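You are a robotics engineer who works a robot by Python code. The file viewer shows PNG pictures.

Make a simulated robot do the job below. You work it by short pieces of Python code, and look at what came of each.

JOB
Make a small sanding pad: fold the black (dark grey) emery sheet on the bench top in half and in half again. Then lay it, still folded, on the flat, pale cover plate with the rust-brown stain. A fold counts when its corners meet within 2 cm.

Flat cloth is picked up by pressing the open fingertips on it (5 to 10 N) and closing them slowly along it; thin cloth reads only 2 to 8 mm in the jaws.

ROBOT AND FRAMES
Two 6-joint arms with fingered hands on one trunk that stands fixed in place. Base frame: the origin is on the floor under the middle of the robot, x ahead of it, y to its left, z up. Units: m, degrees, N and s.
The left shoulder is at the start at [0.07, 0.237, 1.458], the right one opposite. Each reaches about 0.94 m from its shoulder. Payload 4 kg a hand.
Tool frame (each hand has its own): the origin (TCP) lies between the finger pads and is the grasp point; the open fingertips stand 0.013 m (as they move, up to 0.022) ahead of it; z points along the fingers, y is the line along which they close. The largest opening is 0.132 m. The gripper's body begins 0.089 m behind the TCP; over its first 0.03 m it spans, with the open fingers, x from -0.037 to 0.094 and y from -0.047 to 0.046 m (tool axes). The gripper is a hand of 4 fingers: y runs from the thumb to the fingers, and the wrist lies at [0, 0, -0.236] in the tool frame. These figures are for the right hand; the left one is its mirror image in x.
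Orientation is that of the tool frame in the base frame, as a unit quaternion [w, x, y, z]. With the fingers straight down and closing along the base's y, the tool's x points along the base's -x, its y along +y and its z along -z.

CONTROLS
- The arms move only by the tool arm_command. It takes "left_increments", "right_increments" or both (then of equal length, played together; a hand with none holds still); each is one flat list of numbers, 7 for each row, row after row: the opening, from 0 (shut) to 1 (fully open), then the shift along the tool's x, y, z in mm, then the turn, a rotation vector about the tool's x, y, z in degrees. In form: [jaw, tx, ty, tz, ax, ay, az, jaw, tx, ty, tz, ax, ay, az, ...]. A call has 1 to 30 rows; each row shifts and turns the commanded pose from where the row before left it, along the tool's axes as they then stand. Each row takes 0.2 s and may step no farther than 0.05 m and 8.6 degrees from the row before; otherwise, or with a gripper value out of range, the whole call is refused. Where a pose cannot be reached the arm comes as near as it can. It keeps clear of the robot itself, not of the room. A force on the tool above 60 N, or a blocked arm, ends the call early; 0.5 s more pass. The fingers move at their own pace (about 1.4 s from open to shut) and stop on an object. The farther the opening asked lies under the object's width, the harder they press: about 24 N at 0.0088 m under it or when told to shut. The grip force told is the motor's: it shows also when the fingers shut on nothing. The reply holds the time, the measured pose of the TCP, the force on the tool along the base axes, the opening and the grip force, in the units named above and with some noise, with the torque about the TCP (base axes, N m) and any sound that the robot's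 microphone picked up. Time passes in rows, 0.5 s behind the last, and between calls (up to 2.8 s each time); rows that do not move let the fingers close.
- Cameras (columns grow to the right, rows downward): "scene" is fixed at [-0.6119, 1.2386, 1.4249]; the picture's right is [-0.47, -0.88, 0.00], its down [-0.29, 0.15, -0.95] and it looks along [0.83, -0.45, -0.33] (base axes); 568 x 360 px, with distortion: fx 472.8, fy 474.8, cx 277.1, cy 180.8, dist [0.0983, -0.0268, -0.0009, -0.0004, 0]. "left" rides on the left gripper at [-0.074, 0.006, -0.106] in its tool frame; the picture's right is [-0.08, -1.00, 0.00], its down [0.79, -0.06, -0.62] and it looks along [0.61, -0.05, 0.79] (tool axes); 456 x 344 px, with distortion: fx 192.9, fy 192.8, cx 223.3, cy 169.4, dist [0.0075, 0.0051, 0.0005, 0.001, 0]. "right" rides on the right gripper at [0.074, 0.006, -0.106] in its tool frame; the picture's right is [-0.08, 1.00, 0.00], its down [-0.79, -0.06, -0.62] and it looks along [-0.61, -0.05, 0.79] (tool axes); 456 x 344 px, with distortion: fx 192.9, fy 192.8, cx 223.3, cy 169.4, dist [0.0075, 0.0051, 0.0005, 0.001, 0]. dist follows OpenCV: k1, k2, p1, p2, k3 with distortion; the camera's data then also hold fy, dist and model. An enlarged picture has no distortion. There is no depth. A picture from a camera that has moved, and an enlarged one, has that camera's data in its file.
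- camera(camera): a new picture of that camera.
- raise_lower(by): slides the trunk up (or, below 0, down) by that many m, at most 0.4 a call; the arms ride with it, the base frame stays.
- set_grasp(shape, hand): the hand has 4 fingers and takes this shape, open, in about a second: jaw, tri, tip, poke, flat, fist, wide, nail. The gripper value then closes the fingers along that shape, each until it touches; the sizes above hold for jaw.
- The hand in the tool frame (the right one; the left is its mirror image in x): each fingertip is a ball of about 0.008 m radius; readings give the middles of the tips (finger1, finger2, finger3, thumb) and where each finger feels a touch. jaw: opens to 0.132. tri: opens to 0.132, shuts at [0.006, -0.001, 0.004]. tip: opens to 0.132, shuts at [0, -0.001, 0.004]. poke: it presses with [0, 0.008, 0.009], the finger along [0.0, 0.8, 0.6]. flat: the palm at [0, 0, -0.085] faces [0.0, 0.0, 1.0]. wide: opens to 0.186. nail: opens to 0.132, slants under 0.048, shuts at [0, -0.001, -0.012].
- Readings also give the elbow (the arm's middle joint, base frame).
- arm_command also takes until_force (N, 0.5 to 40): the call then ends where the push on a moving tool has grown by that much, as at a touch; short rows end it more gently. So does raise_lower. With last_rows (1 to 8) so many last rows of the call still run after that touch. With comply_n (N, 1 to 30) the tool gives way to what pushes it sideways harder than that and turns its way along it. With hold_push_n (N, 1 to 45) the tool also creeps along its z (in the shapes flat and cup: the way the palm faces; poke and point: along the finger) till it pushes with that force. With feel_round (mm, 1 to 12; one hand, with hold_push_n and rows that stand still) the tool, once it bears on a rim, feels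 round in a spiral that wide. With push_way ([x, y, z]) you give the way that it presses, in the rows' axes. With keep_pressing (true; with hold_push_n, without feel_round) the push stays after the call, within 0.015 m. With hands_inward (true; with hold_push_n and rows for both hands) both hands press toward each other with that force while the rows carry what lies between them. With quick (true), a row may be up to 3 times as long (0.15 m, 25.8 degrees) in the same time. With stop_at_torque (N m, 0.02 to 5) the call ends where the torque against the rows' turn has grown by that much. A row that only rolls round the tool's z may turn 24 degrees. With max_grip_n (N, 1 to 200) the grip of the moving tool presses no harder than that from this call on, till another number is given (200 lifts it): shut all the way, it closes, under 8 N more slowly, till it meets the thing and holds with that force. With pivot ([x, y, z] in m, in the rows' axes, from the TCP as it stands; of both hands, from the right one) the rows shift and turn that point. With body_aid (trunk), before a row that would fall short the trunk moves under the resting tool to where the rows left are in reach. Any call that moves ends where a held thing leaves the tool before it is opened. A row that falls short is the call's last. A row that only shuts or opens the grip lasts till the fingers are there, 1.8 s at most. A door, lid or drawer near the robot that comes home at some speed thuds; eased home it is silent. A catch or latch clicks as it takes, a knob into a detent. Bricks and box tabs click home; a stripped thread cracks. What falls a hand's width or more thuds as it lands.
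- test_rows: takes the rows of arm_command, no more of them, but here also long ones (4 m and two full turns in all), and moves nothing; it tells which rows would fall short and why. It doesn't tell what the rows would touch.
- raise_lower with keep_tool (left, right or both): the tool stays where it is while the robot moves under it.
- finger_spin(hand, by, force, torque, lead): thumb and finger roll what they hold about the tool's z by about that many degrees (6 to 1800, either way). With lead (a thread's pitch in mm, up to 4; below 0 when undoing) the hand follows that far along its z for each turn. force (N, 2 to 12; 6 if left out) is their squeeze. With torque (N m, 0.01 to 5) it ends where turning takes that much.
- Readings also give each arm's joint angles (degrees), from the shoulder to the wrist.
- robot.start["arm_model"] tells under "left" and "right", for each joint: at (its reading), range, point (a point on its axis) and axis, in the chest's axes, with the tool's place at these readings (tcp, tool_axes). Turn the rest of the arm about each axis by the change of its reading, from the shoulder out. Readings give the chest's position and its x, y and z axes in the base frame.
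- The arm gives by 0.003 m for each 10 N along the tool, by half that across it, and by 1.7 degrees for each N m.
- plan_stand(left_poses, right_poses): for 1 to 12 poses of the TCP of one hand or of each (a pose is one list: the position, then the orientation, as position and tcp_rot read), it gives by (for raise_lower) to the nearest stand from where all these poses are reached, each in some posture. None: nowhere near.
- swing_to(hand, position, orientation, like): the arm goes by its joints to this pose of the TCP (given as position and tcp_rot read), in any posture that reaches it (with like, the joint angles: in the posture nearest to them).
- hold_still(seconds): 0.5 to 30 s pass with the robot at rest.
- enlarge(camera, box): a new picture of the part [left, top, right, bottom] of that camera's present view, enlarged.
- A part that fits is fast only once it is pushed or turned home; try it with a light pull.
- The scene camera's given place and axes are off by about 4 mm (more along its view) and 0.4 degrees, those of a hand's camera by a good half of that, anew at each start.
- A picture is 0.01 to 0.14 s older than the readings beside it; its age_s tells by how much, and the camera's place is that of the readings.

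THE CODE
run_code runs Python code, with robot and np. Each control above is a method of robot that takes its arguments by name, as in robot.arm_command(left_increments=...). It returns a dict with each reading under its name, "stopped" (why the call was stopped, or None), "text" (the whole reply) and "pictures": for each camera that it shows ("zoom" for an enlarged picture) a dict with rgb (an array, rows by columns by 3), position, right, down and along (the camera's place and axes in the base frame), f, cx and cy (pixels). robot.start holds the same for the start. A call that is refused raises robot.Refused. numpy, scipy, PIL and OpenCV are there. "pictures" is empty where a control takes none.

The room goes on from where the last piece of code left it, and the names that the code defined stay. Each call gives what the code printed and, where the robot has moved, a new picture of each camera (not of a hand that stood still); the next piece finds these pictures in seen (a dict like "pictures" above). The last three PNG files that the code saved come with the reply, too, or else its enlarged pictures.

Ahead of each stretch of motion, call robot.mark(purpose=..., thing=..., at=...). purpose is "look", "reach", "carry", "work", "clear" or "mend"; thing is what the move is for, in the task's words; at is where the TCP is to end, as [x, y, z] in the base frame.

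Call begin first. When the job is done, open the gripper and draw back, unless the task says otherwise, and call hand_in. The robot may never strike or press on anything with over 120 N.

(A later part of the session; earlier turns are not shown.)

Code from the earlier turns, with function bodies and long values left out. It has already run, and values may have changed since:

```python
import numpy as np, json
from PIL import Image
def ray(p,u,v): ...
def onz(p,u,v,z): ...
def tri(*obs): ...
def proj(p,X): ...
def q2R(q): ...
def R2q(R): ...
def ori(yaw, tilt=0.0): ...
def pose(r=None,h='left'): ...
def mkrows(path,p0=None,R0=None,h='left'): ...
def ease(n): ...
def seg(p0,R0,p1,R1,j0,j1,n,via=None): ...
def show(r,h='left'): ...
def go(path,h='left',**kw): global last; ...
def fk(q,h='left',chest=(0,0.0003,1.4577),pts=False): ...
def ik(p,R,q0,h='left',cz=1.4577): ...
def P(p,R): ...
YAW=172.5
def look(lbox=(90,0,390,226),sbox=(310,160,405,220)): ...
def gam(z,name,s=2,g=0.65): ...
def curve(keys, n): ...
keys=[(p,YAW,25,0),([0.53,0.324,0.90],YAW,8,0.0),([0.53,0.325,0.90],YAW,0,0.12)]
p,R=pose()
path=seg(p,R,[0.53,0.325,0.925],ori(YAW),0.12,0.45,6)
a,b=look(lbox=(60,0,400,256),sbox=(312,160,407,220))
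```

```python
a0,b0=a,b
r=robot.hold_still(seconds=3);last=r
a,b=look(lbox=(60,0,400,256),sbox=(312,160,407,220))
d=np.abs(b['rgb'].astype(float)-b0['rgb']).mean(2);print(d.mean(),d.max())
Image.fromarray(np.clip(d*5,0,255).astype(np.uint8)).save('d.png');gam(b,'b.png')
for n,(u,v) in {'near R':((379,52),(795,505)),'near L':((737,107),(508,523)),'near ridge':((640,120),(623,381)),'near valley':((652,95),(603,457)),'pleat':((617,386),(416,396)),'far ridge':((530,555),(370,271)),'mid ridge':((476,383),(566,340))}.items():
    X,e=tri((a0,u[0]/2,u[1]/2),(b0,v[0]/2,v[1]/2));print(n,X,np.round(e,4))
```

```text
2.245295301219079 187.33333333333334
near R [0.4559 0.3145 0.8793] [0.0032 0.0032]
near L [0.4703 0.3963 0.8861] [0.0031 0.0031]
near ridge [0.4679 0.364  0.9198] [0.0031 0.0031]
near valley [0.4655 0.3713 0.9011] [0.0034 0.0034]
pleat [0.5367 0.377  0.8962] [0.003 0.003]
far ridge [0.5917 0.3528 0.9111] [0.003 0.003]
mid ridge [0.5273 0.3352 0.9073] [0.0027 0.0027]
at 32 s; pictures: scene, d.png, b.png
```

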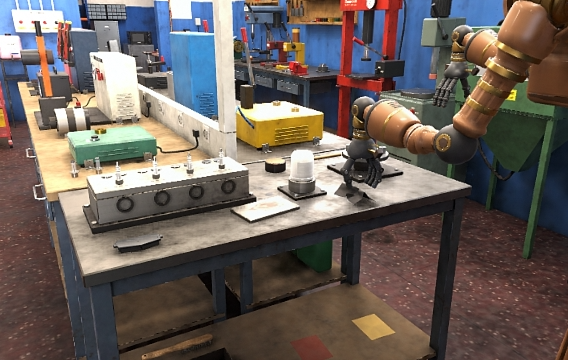

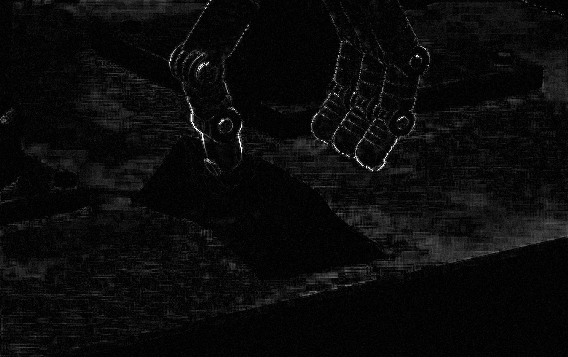

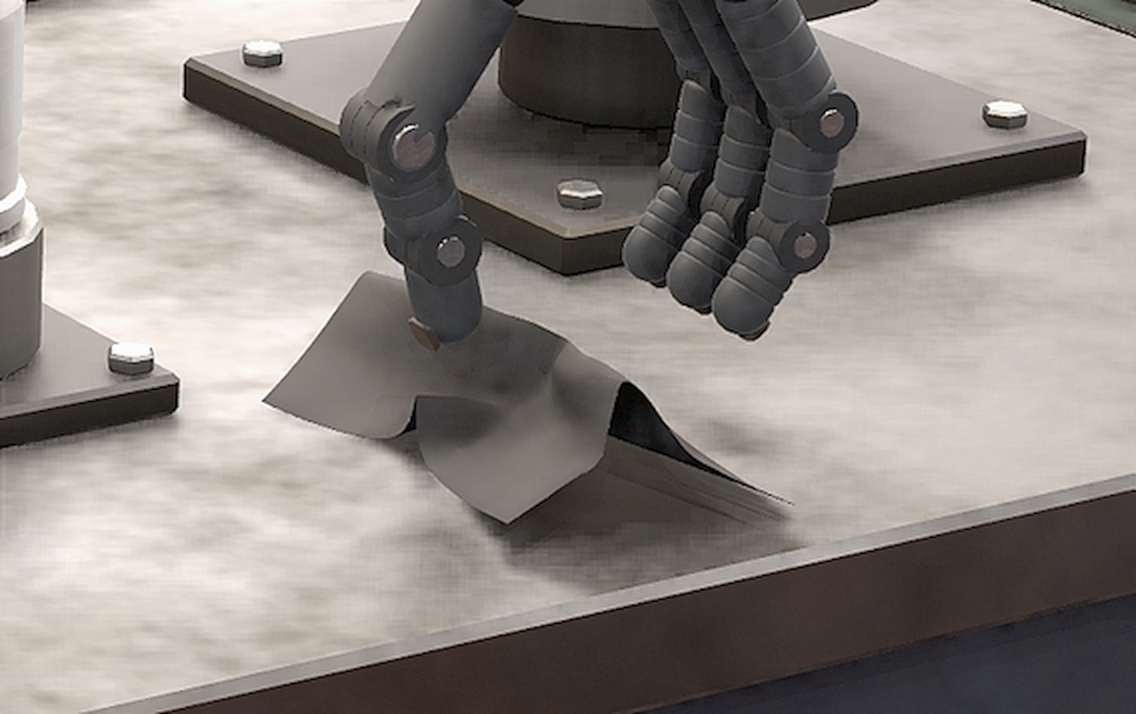

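```python
from PIL import ImageDraw
p,R=pose()
tips=p+R.apply(np.array(last['left_fingertips']))
def overlay(z,pts,name,s=2,g=0.65,rad=0.008,extra=()):
    im=Image.fromarray(z['rgb']);im=im.resize((im.width*s,im.height*s),Image.LANCZOS).point(lambda v:int(255*(v/255)**g));d=ImageDraw.Draw(im)
    for X in pts:
        u=(proj(z,X)+0.5)*s-0.5;rr=rad*z['f']/np.linalg.norm(np.array(X)-z['position'])*s
        d.ellipse([u[0]-rr,u[1]-rr,u[0]+rr,u[1]+rr],outline=(0,255,0))
    for X in extra:
        u=(proj(z,X)+0.5)*s-0.5;d.ellipse([u[0]-3,u[1]-3,u[0]+3,u[1]+3],fill=(255,0,0))
    im.save(name)
c=robot.enlarge(camera='left',box=[130,70,350,236])['pictures']['zoom']
overlay(c,tips,'a.png');overlay(b,tips,'b.png')
print(tri((a0,260,192),(b0,255,205)))
print(onz(a0,373/2,375/2,0.88),onz(a0,381/2,499/2,0.88),onz(a0,379/2,52/2,0.882),onz(a0,440/2,375/2,0.886),onz(b0,131,200,0.882))
```

```text
(array([0.5369, 0.348 , 0.8881]), [np.float64(0.005458044265740051), np.float64(0.005458044265740142)])
[0.5409 0.3045 0.88  ] [0.5958 0.3003 0.88  ] [0.458  0.3172 0.882 ] [0.5388 0.3266 0.886 ] [0.5789 0.3941 0.882 ]
at 32 s; pictures: a.png, b.png
```

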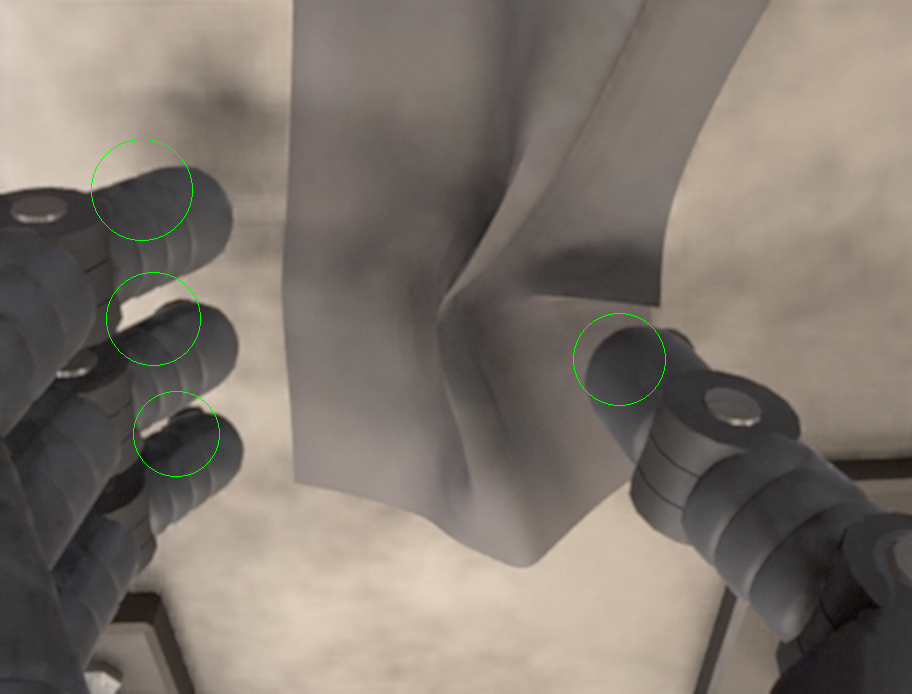

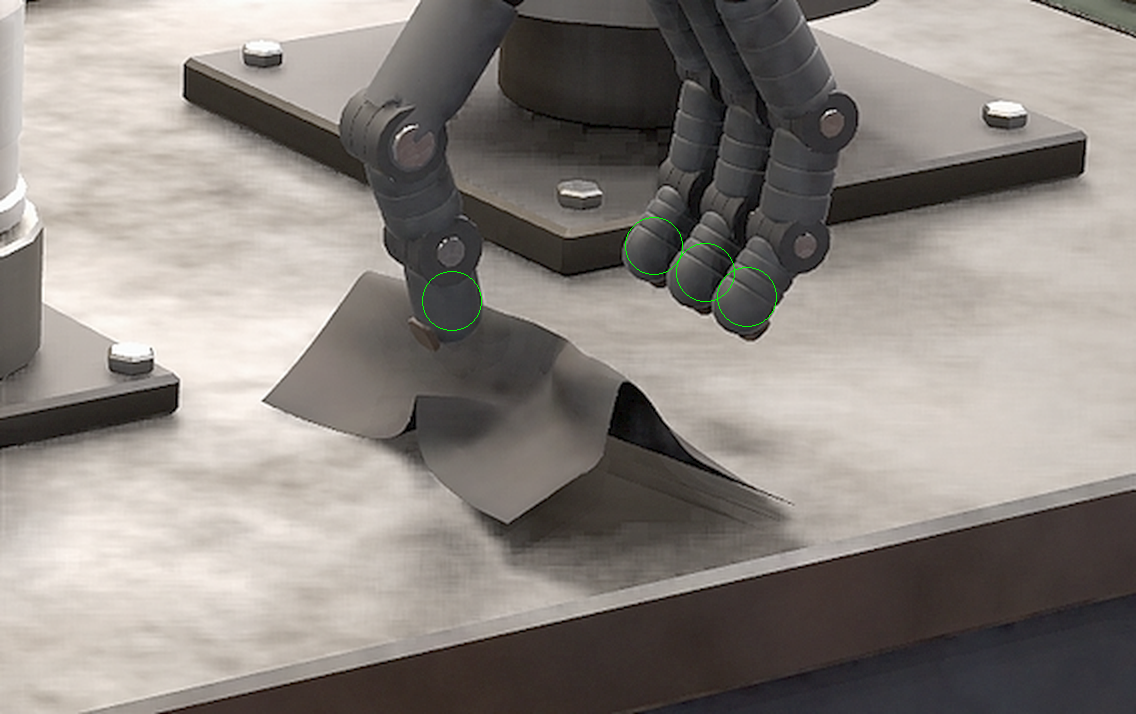

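```python
def fixL(z):
    z=dict(z);z['position']=np.array(z['position'])-0.004*np.array(z['right'])-0.0028*np.array(z['down']);return z
def fixS(z):
    z=dict(z);z['position']=np.array(z['position'])-0.0015*np.array(z['down']);return z
for n,(u,v) in {'near R':((379,52),(795,505)),'near L':((737,107),(508,523)),'near ridge':((640,120),(623,381)),'pleat':((617,386),(416,396)),'far ridge':((530,555),(370,271)),'mid ridge':((476,383),(566,340)),'dimple':((520,384),(510,410))}.items():
    X,e=tri((fixL(a0),u[0]/2,u[1]/2),(fixS(b0),v[0]/2,v[1]/2));print(n,X,np.round(e,4))
def look(lbox=(60,0,400,256),sbox=(312,160,407,220),g=0.65):
    a=fixL(robot.enlarge(camera='left',box=list(lbox))['pictures']['zoom'])
    b=fixS(robot.enlarge(camera='scene',box=list(sbox))['pictures']['zoom'])
    gam(a,'a.png',g=g);gam(b,'b.png',g=g)
    return a,b
```

```text
near R [0.4549 0.3127 0.8809] [0.001 0.001]
near L [0.4696 0.3938 0.8862] [0.0004 0.0004]
near ridge [0.4671 0.3615 0.9202] [0.0005 0.0005]
pleat [0.5363 0.3746 0.8956] [0.0002 0.0002]
far ridge [0.5926 0.3502 0.9098] [0.0004 0.0004]
mid ridge [0.5264 0.3329 0.9074] [0. 0.]
dimple [0.5362 0.3457 0.8879] [0.0027 0.0027]
at 32 s; pictures: none, as the robot has not moved
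```

```python
robot.mark(purpose='mend',thing='emery sheet: smooth out the bent ridge',at=[0.531,0.333,0.894])
p,R=pose()
keys=[(p,YAW,0,0.45),([0.531,0.332,0.915],YAW,-0.7,0.19),([0.531,0.333,0.905],YAW,-0.7,0.15),([0.531,0.333,0.896],YAW,-0.7,0.15)]
path=curve(keys,8)+[([0.531,0.333,z],ori(YAW,-0.7),0.15) for z in (0.8945,0.893,0.8915,0.89)]
r=go(path,until_force=5)
a,b=look()
```

```text
t 35.0 stopped stopped in row 12 (left hand): the force on the tool changed by as much as was asked; the commanded pose now lies on the row's line, as far along as the tool got pos [0.531  0.3307 0.894 ] F [0.0, -0.7, 1.8] T [0.03, 0.0, -0.03] open 0.0198 grip 1.9
 z axis [-0.0029 -0.0138 -0.9999] y axis [-0.1336 -0.9909  0.0141] joints [14.9, 12.6, 0.0, 80.5, 12.8, -95.8, -99.6]
 tips tool [[-0.0234, 0.018, 0.004], [0.0, 0.0169, 0.0045], [0.0229, 0.0166, 0.0054], [-0.0001, -0.0171, 0.0021]]
 tips base [[0.5054, 0.3159, 0.8903], [0.5287, 0.3139, 0.8897], [0.5515, 0.3111, 0.8888], [0.5332, 0.3476, 0.8917]]
at 35 s; pictures: scene, left, a.png, b.png
```

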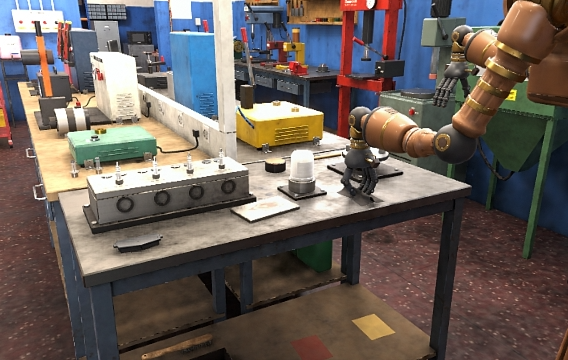

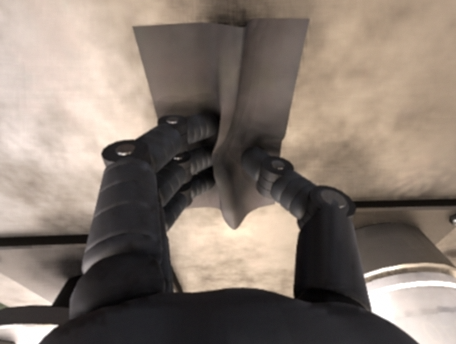

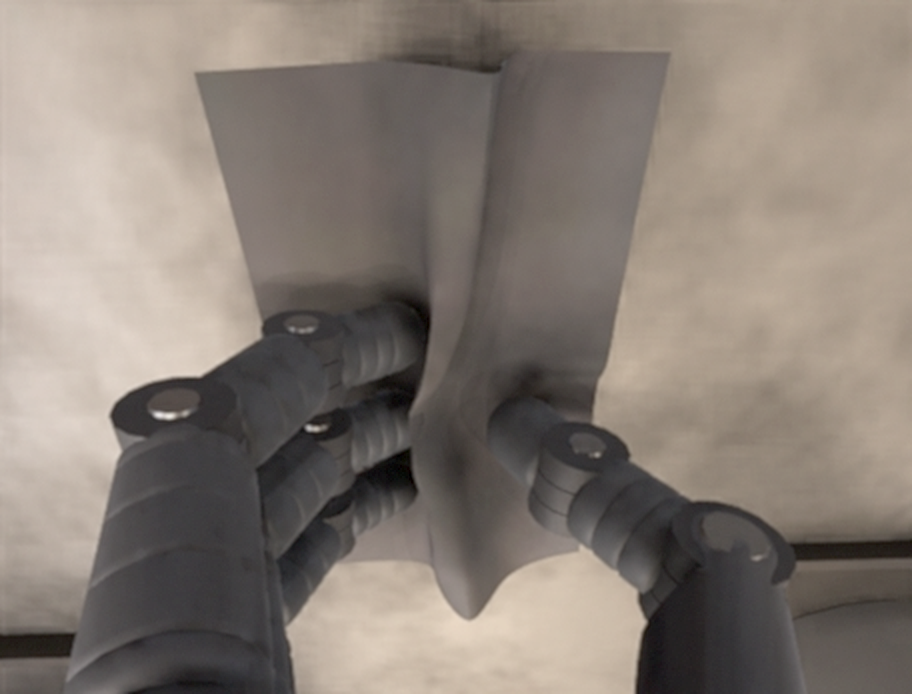

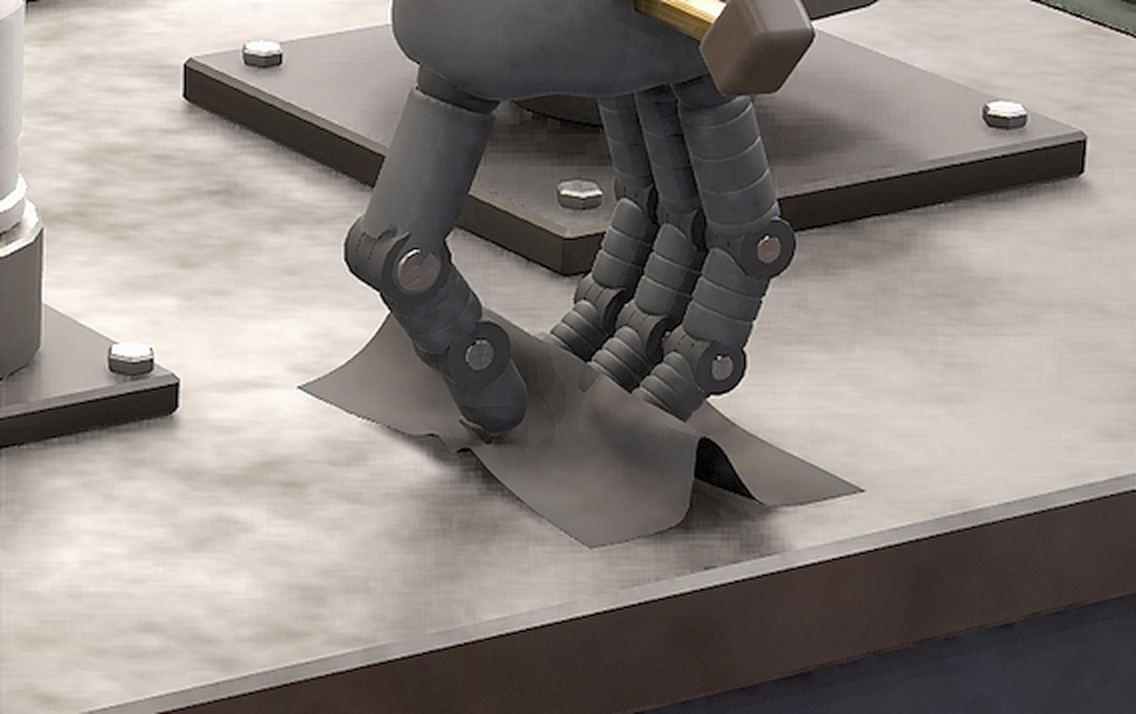

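```python
rows=[0.15,0,0,0,0,0,0]
for j in np.linspace(0.15,0.42,10)[1:]: rows+=[float(j),0,0,0,0,0,0]
rows+=[0.42,0,0,0,0,0,0]
r=robot.arm_command(left_increments=rows,hold_push_n=5);last=r;show(r)
a,b=look()
```

```text
t 38.1 stopped None pos [0.5313 0.331  0.894 ] F [0.8, -0.4, 3.9] T [-0.07, 0.02, 0.01] open 0.0532 grip 2.9
 z axis [-0.0028 -0.0118 -0.9999] y axis [-0.1336 -0.991   0.0121] joints [14.8, 12.6, 0.0, 80.6, 12.8, -95.8, -99.6]
 tips tool [[-0.0227, 0.0331, 0.0055], [0.0005, 0.0344, 0.0048], [0.0229, 0.0349, 0.0047], [0.0002, -0.0349, 0.0027]]
 tips base [[0.5044, 0.3012, 0.8889], [0.5272, 0.2968, 0.8896], [0.5493, 0.2933, 0.8897], [0.5362, 0.3655, 0.8909]]
  left_mean force [0.06, -0.33, 4.21]
  right_mean force [-0.01, -0.18, 0.09]
at 38 s; pictures: scene, left, a.png, b.png
```

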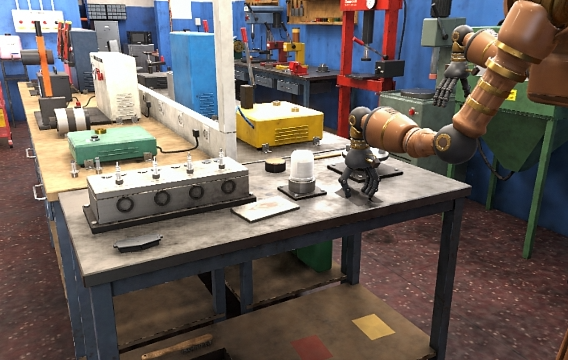

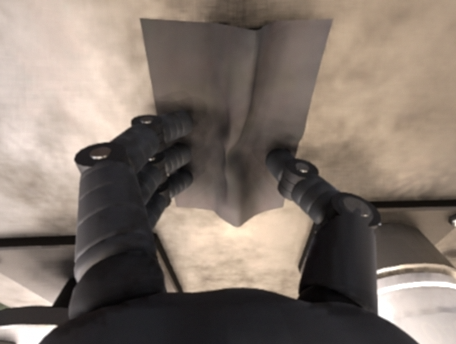

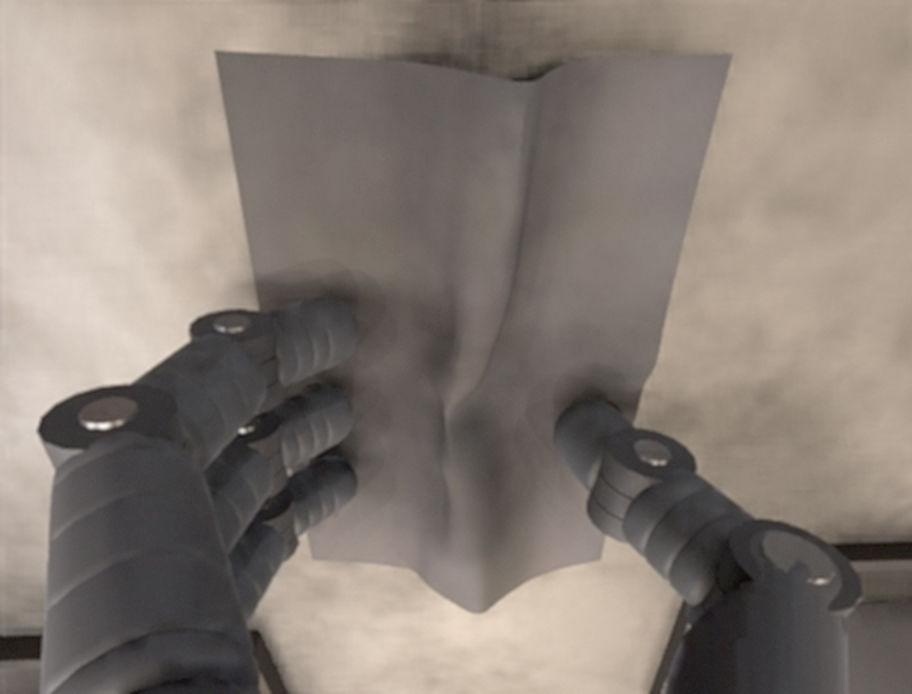

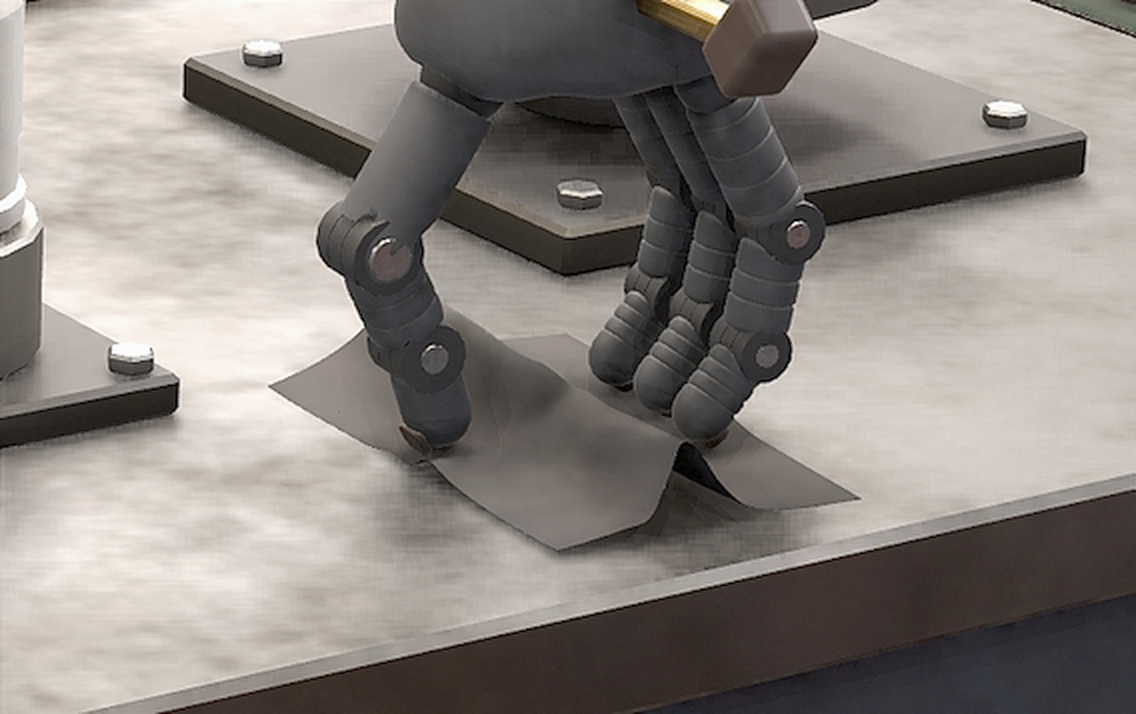

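```python
p,R=pose()
def T(u,v,n=''):
    X,e=tri((a,(u[0]+.5)/2-.5,(u[1]+.5)/2-.5),(b,(v[0]+.5)/2-.5,(v[1]+.5)/2-.5));p,R=pose();print(n,X,np.round(e[0],4),'tool',R.inv().apply(X-p));return X
for n,(u,v) in {'near R':((216,51),(860,498)),'near L':((732,54),(558,550)),'near ridge':((532,80),(683,441)),'far L':((602,559),(268,385)),'far R':((313,559),(567,334)),'mid L':((655,372),(430,460)),'mid ridge':((447,412),(575,390))}.items(): T(u,v,n)
```

```text
near R [0.4533 0.2909 0.8796] 0.0001 tool [-0.072   0.0499  0.0151]
near L [0.4594 0.3834 0.8798] 0.0012 tool [-0.0782 -0.0425  0.0138]
near ridge [0.46   0.3449 0.9029] 0.0009 tool [-0.0725 -0.0041 -0.0088]
far L [0.5963 0.3792 0.8784] 0.0016 tool [ 0.058  -0.0566  0.0149]
far R [0.5903 0.2808 0.8792] 0.0012 tool [0.0652 0.0417 0.0152]
mid L [0.5205 0.3803 0.8833] 0.0005 tool [-0.0173 -0.0475  0.0102]
mid ridge [0.5242 0.3295 0.8927] 0.0011 tool [-0.0069  0.0024  0.0013]
at 38 s; pictures: none, as the robot has not moved
```

```python
rows=[0.42,0,0,0,0,0,0]*2
for j in np.linspace(0.42,0.58,7)[1:]: rows+=[float(j),0,-0.25,0,0,0,0]
rows+=[0.58,0,0,0,0,0,0]
r=robot.arm_command(left_increments=rows,hold_push_n=9);last=r;show(r)
a,b=look()
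```

```text
t 41.6 stopped None pos [0.5313 0.3321 0.8934] F [0.6, 0.6, 9.4] T [0.09, 0.0, -0.01] open 0.0792 grip 5.0
 z axis [ 0.0015 -0.0081 -1.    ] y axis [-0.1317 -0.9913  0.0078] joints [14.9, 12.7, 0.0, 80.2, 12.9, -95.5, -99.7]
 tips tool [[-0.0226, 0.0453, 0.0056], [0.0, 0.0447, 0.0049], [0.024, 0.048, 0.0048], [-0.0005, -0.0497, 0.0026]]
 tips base [[0.5029, 0.2901, 0.8881], [0.5254, 0.2878, 0.8889], [0.5488, 0.2813, 0.889], [0.5374, 0.3814, 0.8904]]
  left_touch [None, None, [0.023, 0.0508, 0.0144], [-0.0002, -0.0548, 0.013]]
at 42 s; pictures: scene, left, a.png, b.png
```

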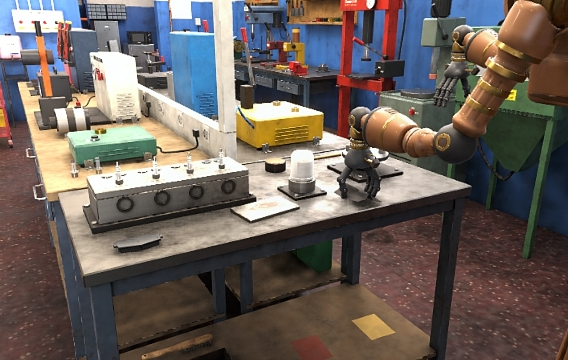

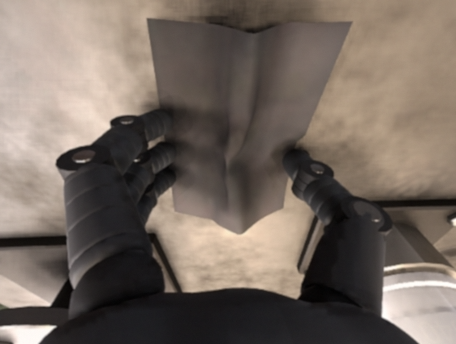

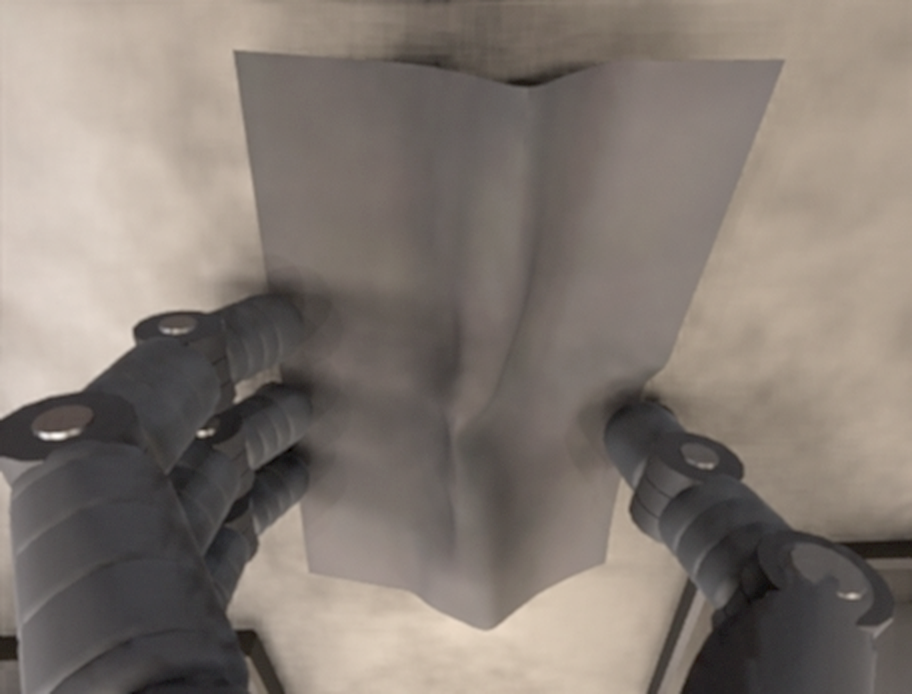

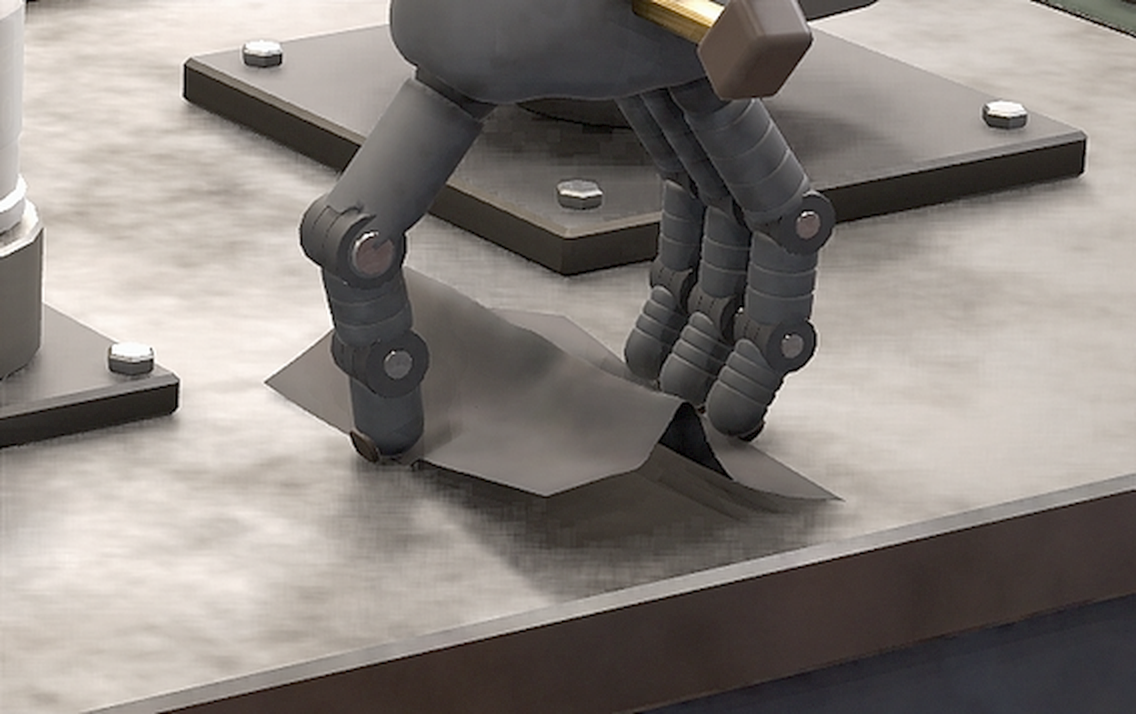

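```python
for n,(u,v) in {'near R':((234,50),(843,500)),'near L':((784,60),(545,496)),'near ridge':((530,86),(683,402)),'far L':((605,563),(264,382)),'far R':((309,572),(562,315)),'mid L':((668,367),(415,461)),'mid ridge':((455,428),(565,352))}.items(): T(u,v,n)
c=fixL(robot.enlarge(camera='left',box=[120,90,360,250])['pictures']['zoom']);gam(c,'a.png')
d=fixS(robot.enlarge(camera='scene',box=[328,180,388,215])['pictures']['zoom']);gam(d,'b.png')
```

```text
near R [0.4546 0.2961 0.8794] 0.0004 tool [-0.0713  0.0456  0.0142]
near L [0.4615 0.3881 0.8951] 0.0003 tool [-0.0765 -0.0463 -0.0023]
near ridge [0.4614 0.3457 0.9135] 0.0 tool [-0.071  -0.0041 -0.0203]
far L [0.5965 0.3816 0.8812] 0.0002 tool [ 0.0581 -0.0577  0.0119]
far R [0.5925 0.2822 0.885 ] 0.0003 tool [0.0672 0.0414 0.0089]
mid L [0.5208 0.3857 0.8844] 0.0002 tool [-0.0175 -0.0518  0.0086]
mid ridge [0.5236 0.3341 0.9045] 0.0012 tool [-0.0078 -0.0009 -0.0111]
at 42 s; pictures: a.png, b.png
```

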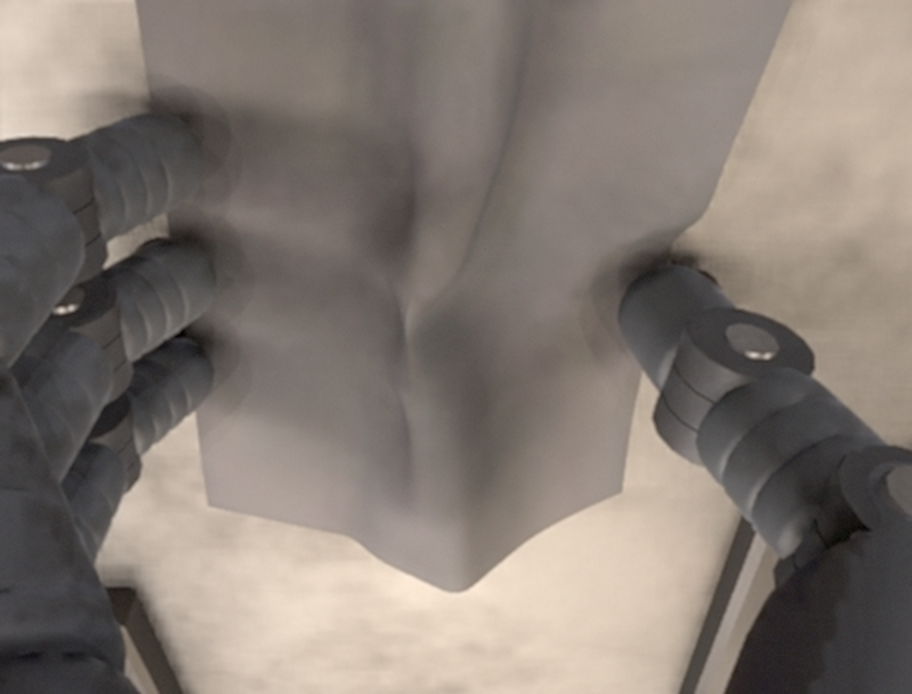

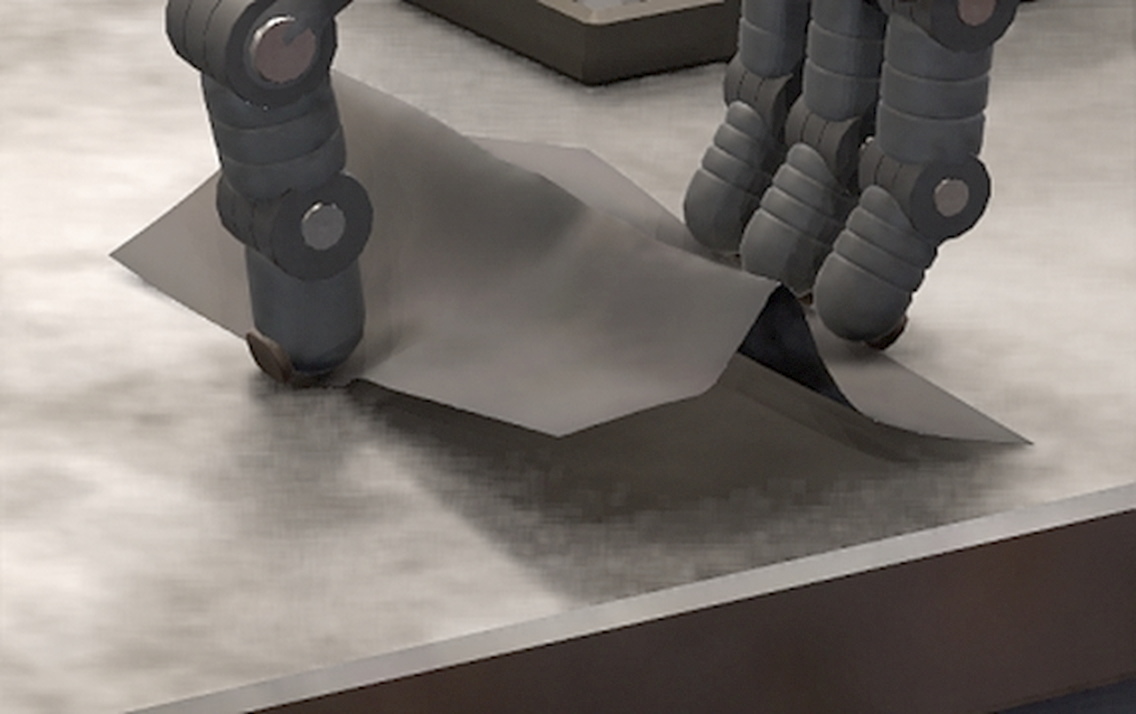

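```python
robot.mark(purpose='reach',thing='emery sheet: both long edges',at=[0.526,0.337,0.894])
p,R=pose()
cen=np.array([[0.4546,0.2961],[0.4615,0.3881],[0.5965,0.3816],[0.5925,0.2822]]).mean(0);print(cen)
YAW=176.0
tg=[cen[0],cen[1]-0.0005]
path=[([p[0],p[1],0.897],ori(172.5,-0.5),0.59),([(p[0]+tg[0])/2,(p[1]+tg[1])/2,0.90],ori(174.3,-0.5),0.60),(tg+[0.90],ori(YAW,-0.5),0.59),(tg+[0.898],ori(YAW,-0.5),0.58)]
path+=[(tg+[z],ori(YAW,-0.5),0.58) for z in (0.8965,0.895,0.8935,0.892,0.8905)]
r=go(path,until_force=14)
a,b=look()
```

```text
[0.5263 0.337 ]
t 44.5 stopped stopped in row 9 (left hand): the force on the tool changed by as much as was asked; the commanded pose now lies on the row's line, as far along as the tool got pos [0.5268 0.3366 0.8939] F [0.5, 0.1, 3.5] T [-0.05, 0.05, -0.05] open 0.0785 grip 0.1
 z axis [-0.0006 -0.016  -0.9999] y axis [-0.07   -0.9974  0.016 ] joints [13.9, 13.6, 0.0, 81.6, 14.1, -95.7, -95.9]
 tips tool [[-0.0228, 0.0452, 0.0063], [0.0008, 0.0463, 0.0066], [0.0226, 0.0466, 0.0062], [-0.0002, -0.0479, 0.0045]]
 tips base [[0.5009, 0.293, 0.8883], [0.5244, 0.2903, 0.888], [0.5461, 0.2884, 0.8885], [0.5299, 0.3843, 0.8886]]
  left_touch [None, None, None, [-0.0013, -0.0543, 0.0137]]
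at 45 s; pictures: scene, left, a.png, b.png
```

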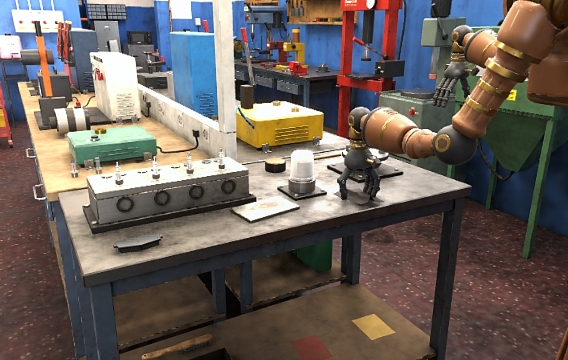

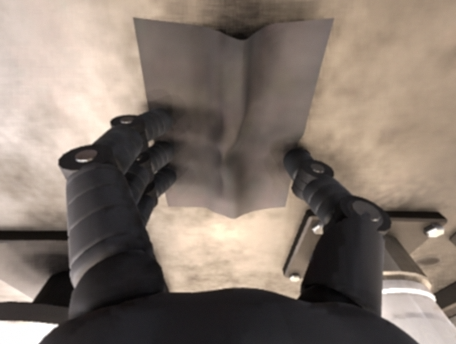

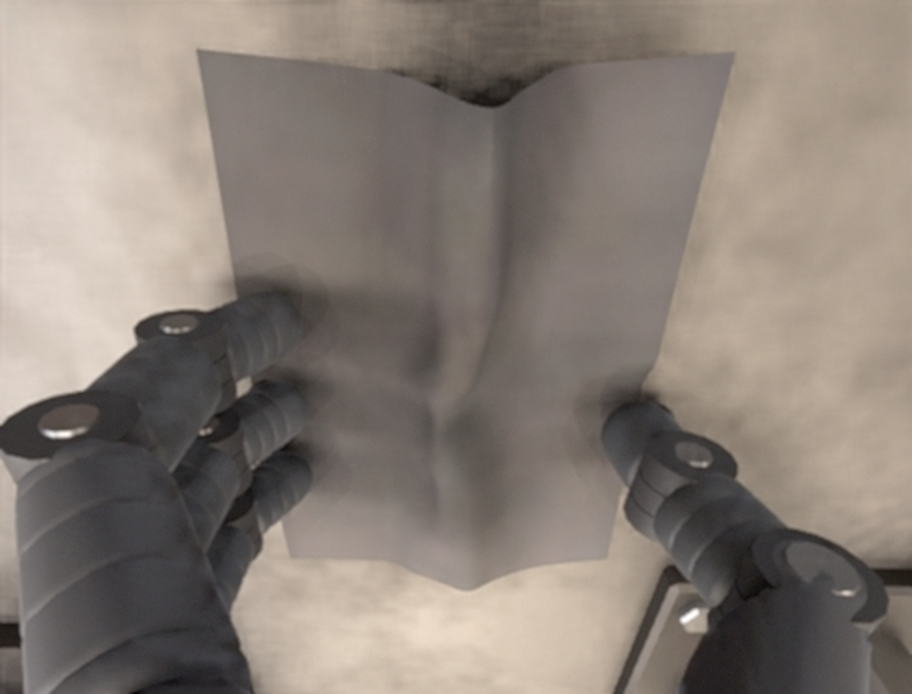

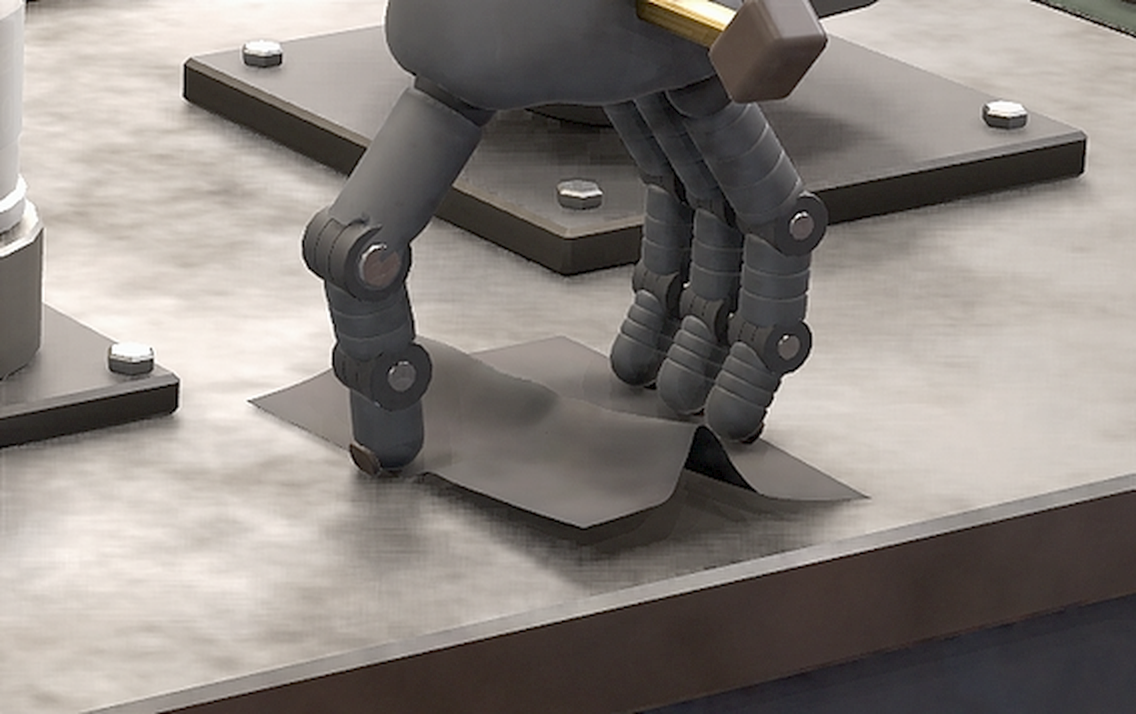

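```python
for n,(u,v) in {'near R':((197,48),(869,496)),'near L':((735,52),(586,527)),'near ridge':((495,106),(703,426)),'far L':((608,557),(247,402)),'far R':((290,557),(562,336))}.items(): T(u,v,n)
robot.mark(purpose='work',thing='emery sheet: first fold',at=[0.527,0.337,0.894])
rows=[0.58,0,0,0,0.3,0,0]
for j in np.linspace(0.58,0.28,11)[1:]: rows+=[float(j),0,0,0,0,0,0]
r=robot.arm_command(left_increments=rows,hold_push_n=6);last=r;show(r)
a,b=look()
```

```text
near R [0.4523 0.2888 0.8801] 0.0001 tool [-0.071   0.0527  0.0146]
near L [0.4522 0.3818 0.8888] 0.0003 tool [-0.0776 -0.0399  0.0045]
near ridge [0.4585 0.341  0.907 ] 0.0001 tool [-0.0685  0.0006 -0.0131]
far L [0.5895 0.3915 0.8787] 0.0006 tool [ 0.0587 -0.0594  0.0143]
far R [0.5923 0.2816 0.8785] 0.0006 tool [0.0692 0.0501 0.0163]
t 47.4 stopped None pos [0.5265 0.3366 0.8934] F [-0.6, 0.8, 7.3] T [0.12, 0.03, -0.02] open 0.0398 grip 5.2
 z axis [ 0.0038 -0.0061 -1.    ] y axis [-0.07   -0.9975  0.0059] joints [13.9, 13.4, 0.0, 81.6, 13.6, -95.5, -95.9]
 tips tool [[-0.0231, 0.0257, 0.0054], [0.0003, 0.0273, 0.0056], [0.0236, 0.0265, 0.005], [-0.0003, -0.0284, 0.003]]
 tips base [[0.5017, 0.3125, 0.8881], [0.5249, 0.3093, 0.888], [0.5482, 0.3085, 0.8887], [0.5282, 0.3649, 0.8902]]
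  left_mean force [0.19, 0.44, 5.85]
  left_touch [None, None, None, [-0.0011, -0.0313, 0.014]]
  right_mean force [-0.19, -0.18, -0.04]
at 48 s; pictures: scene, left, a.png, b.png
```

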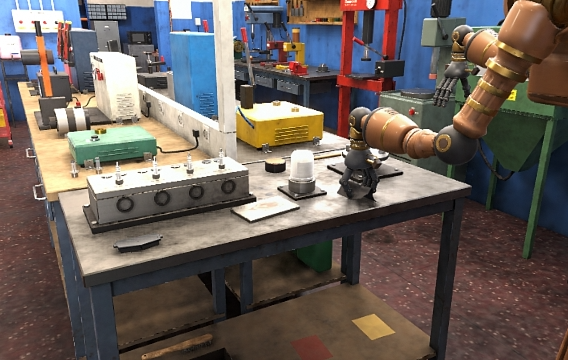

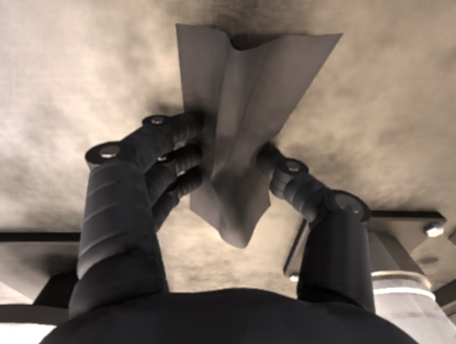

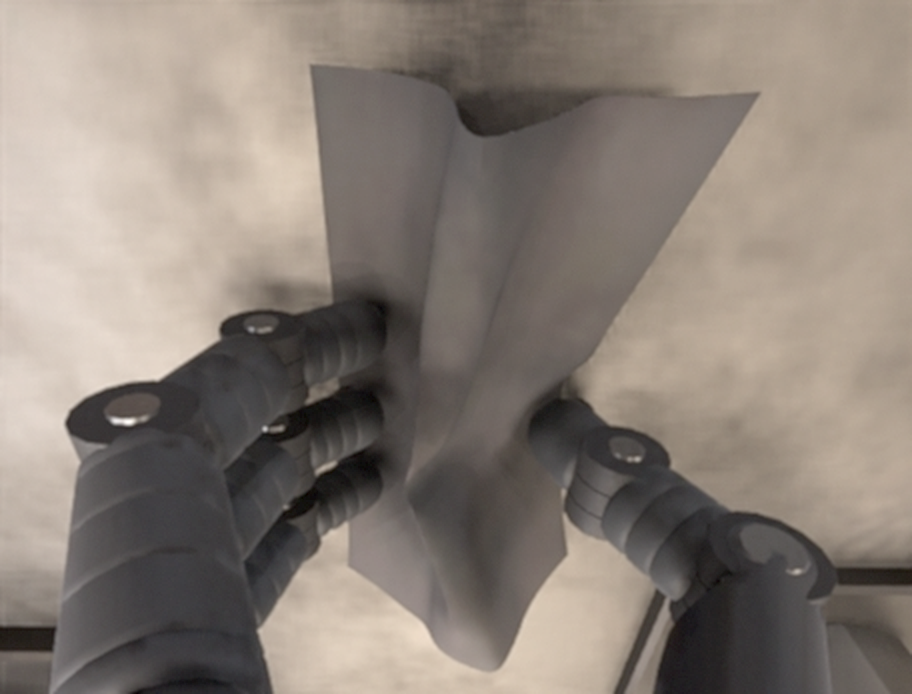

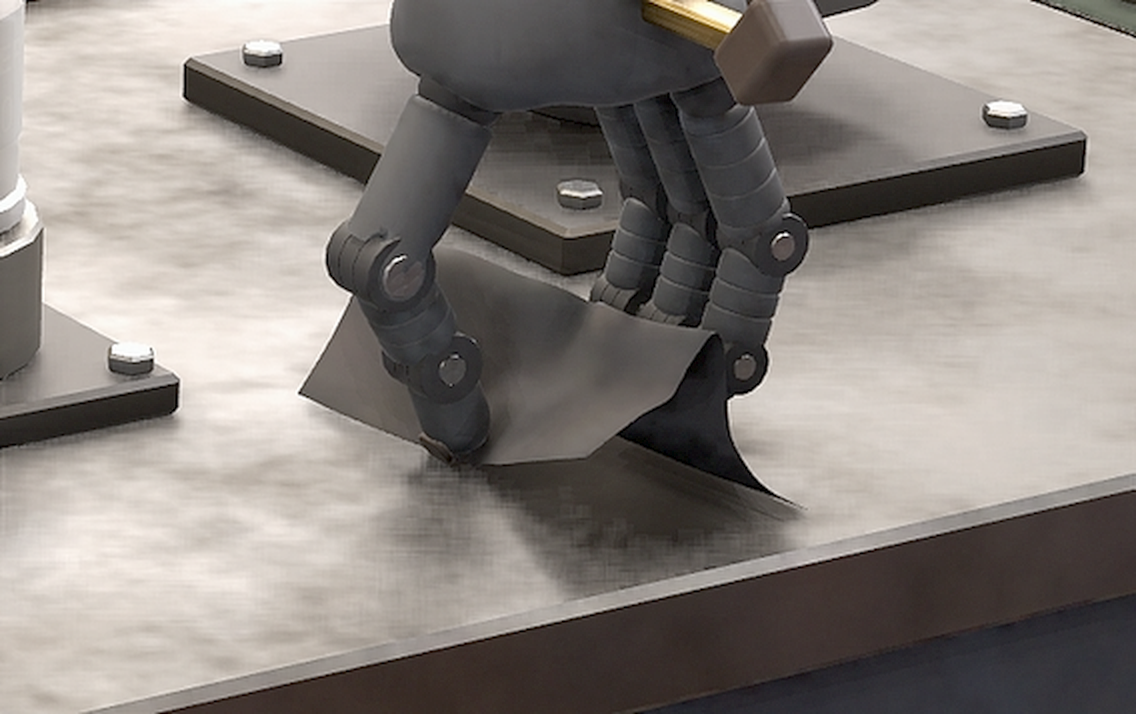

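```python
for n,(u,v) in {'near R':((310,65),(805,510)),'near L':((760,92),(590,457)),'near ridge':((485,136),(716,333)),'far L':((567,553),(299,393))}.items(): T(u,v,n)
rows=[]
for j in np.linspace(0.28,0.03,10)[1:]: rows+=[float(j),0,0,0,0,0,0]
rows+=[0.03,0,0,0,0,0,0]
r=robot.arm_command(left_increments=rows,hold_push_n=6);last=r;show(r)
a,b=look()
```

```text
near R [0.4537 0.3084 0.8793] 0.0005 tool [-0.0707  0.0331  0.014 ]
near L [0.4557 0.3791 0.9062] 0.0003 tool [-0.0736 -0.0373 -0.0133]
near ridge [0.4588 0.3378 0.9318] 0.0006 tool [-0.0675  0.0037 -0.0386]
far L [0.5862 0.3765 0.8797] 0.0006 tool [ 0.0567 -0.044   0.0136]
t 50.1 stopped None pos [0.5273 0.3363 0.8923] F [0.9, 0.8, 5.6] T [0.05, 0.0, 0.0] open 0.0277 grip 4.3
 z axis [ 0.0037 -0.0081 -1.    ] y axis [-0.07   -0.9975  0.0079] joints [13.8, 13.5, 0.0, 81.5, 13.7, -95.5, -95.9]
 tips tool [[-0.0233, 0.0192, 0.0037], [-0.0003, 0.0192, 0.0037], [0.0226, 0.0177, 0.0036], [0.0002, -0.02, 0.0016]]
 tips base [[0.5027, 0.3187, 0.8887], [0.5257, 0.3171, 0.8887], [0.5486, 0.317, 0.8889], [0.5289, 0.3562, 0.8905]]
  left_mean force [-0.2, 0.23, 5.64]
  left_touch [None, None, None, [-0.0014, -0.0219, 0.0128]]
  right_mean force [0.06, -0.05, -0.15]
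at 50 s; pictures: scene, left, a.png, b.png
```

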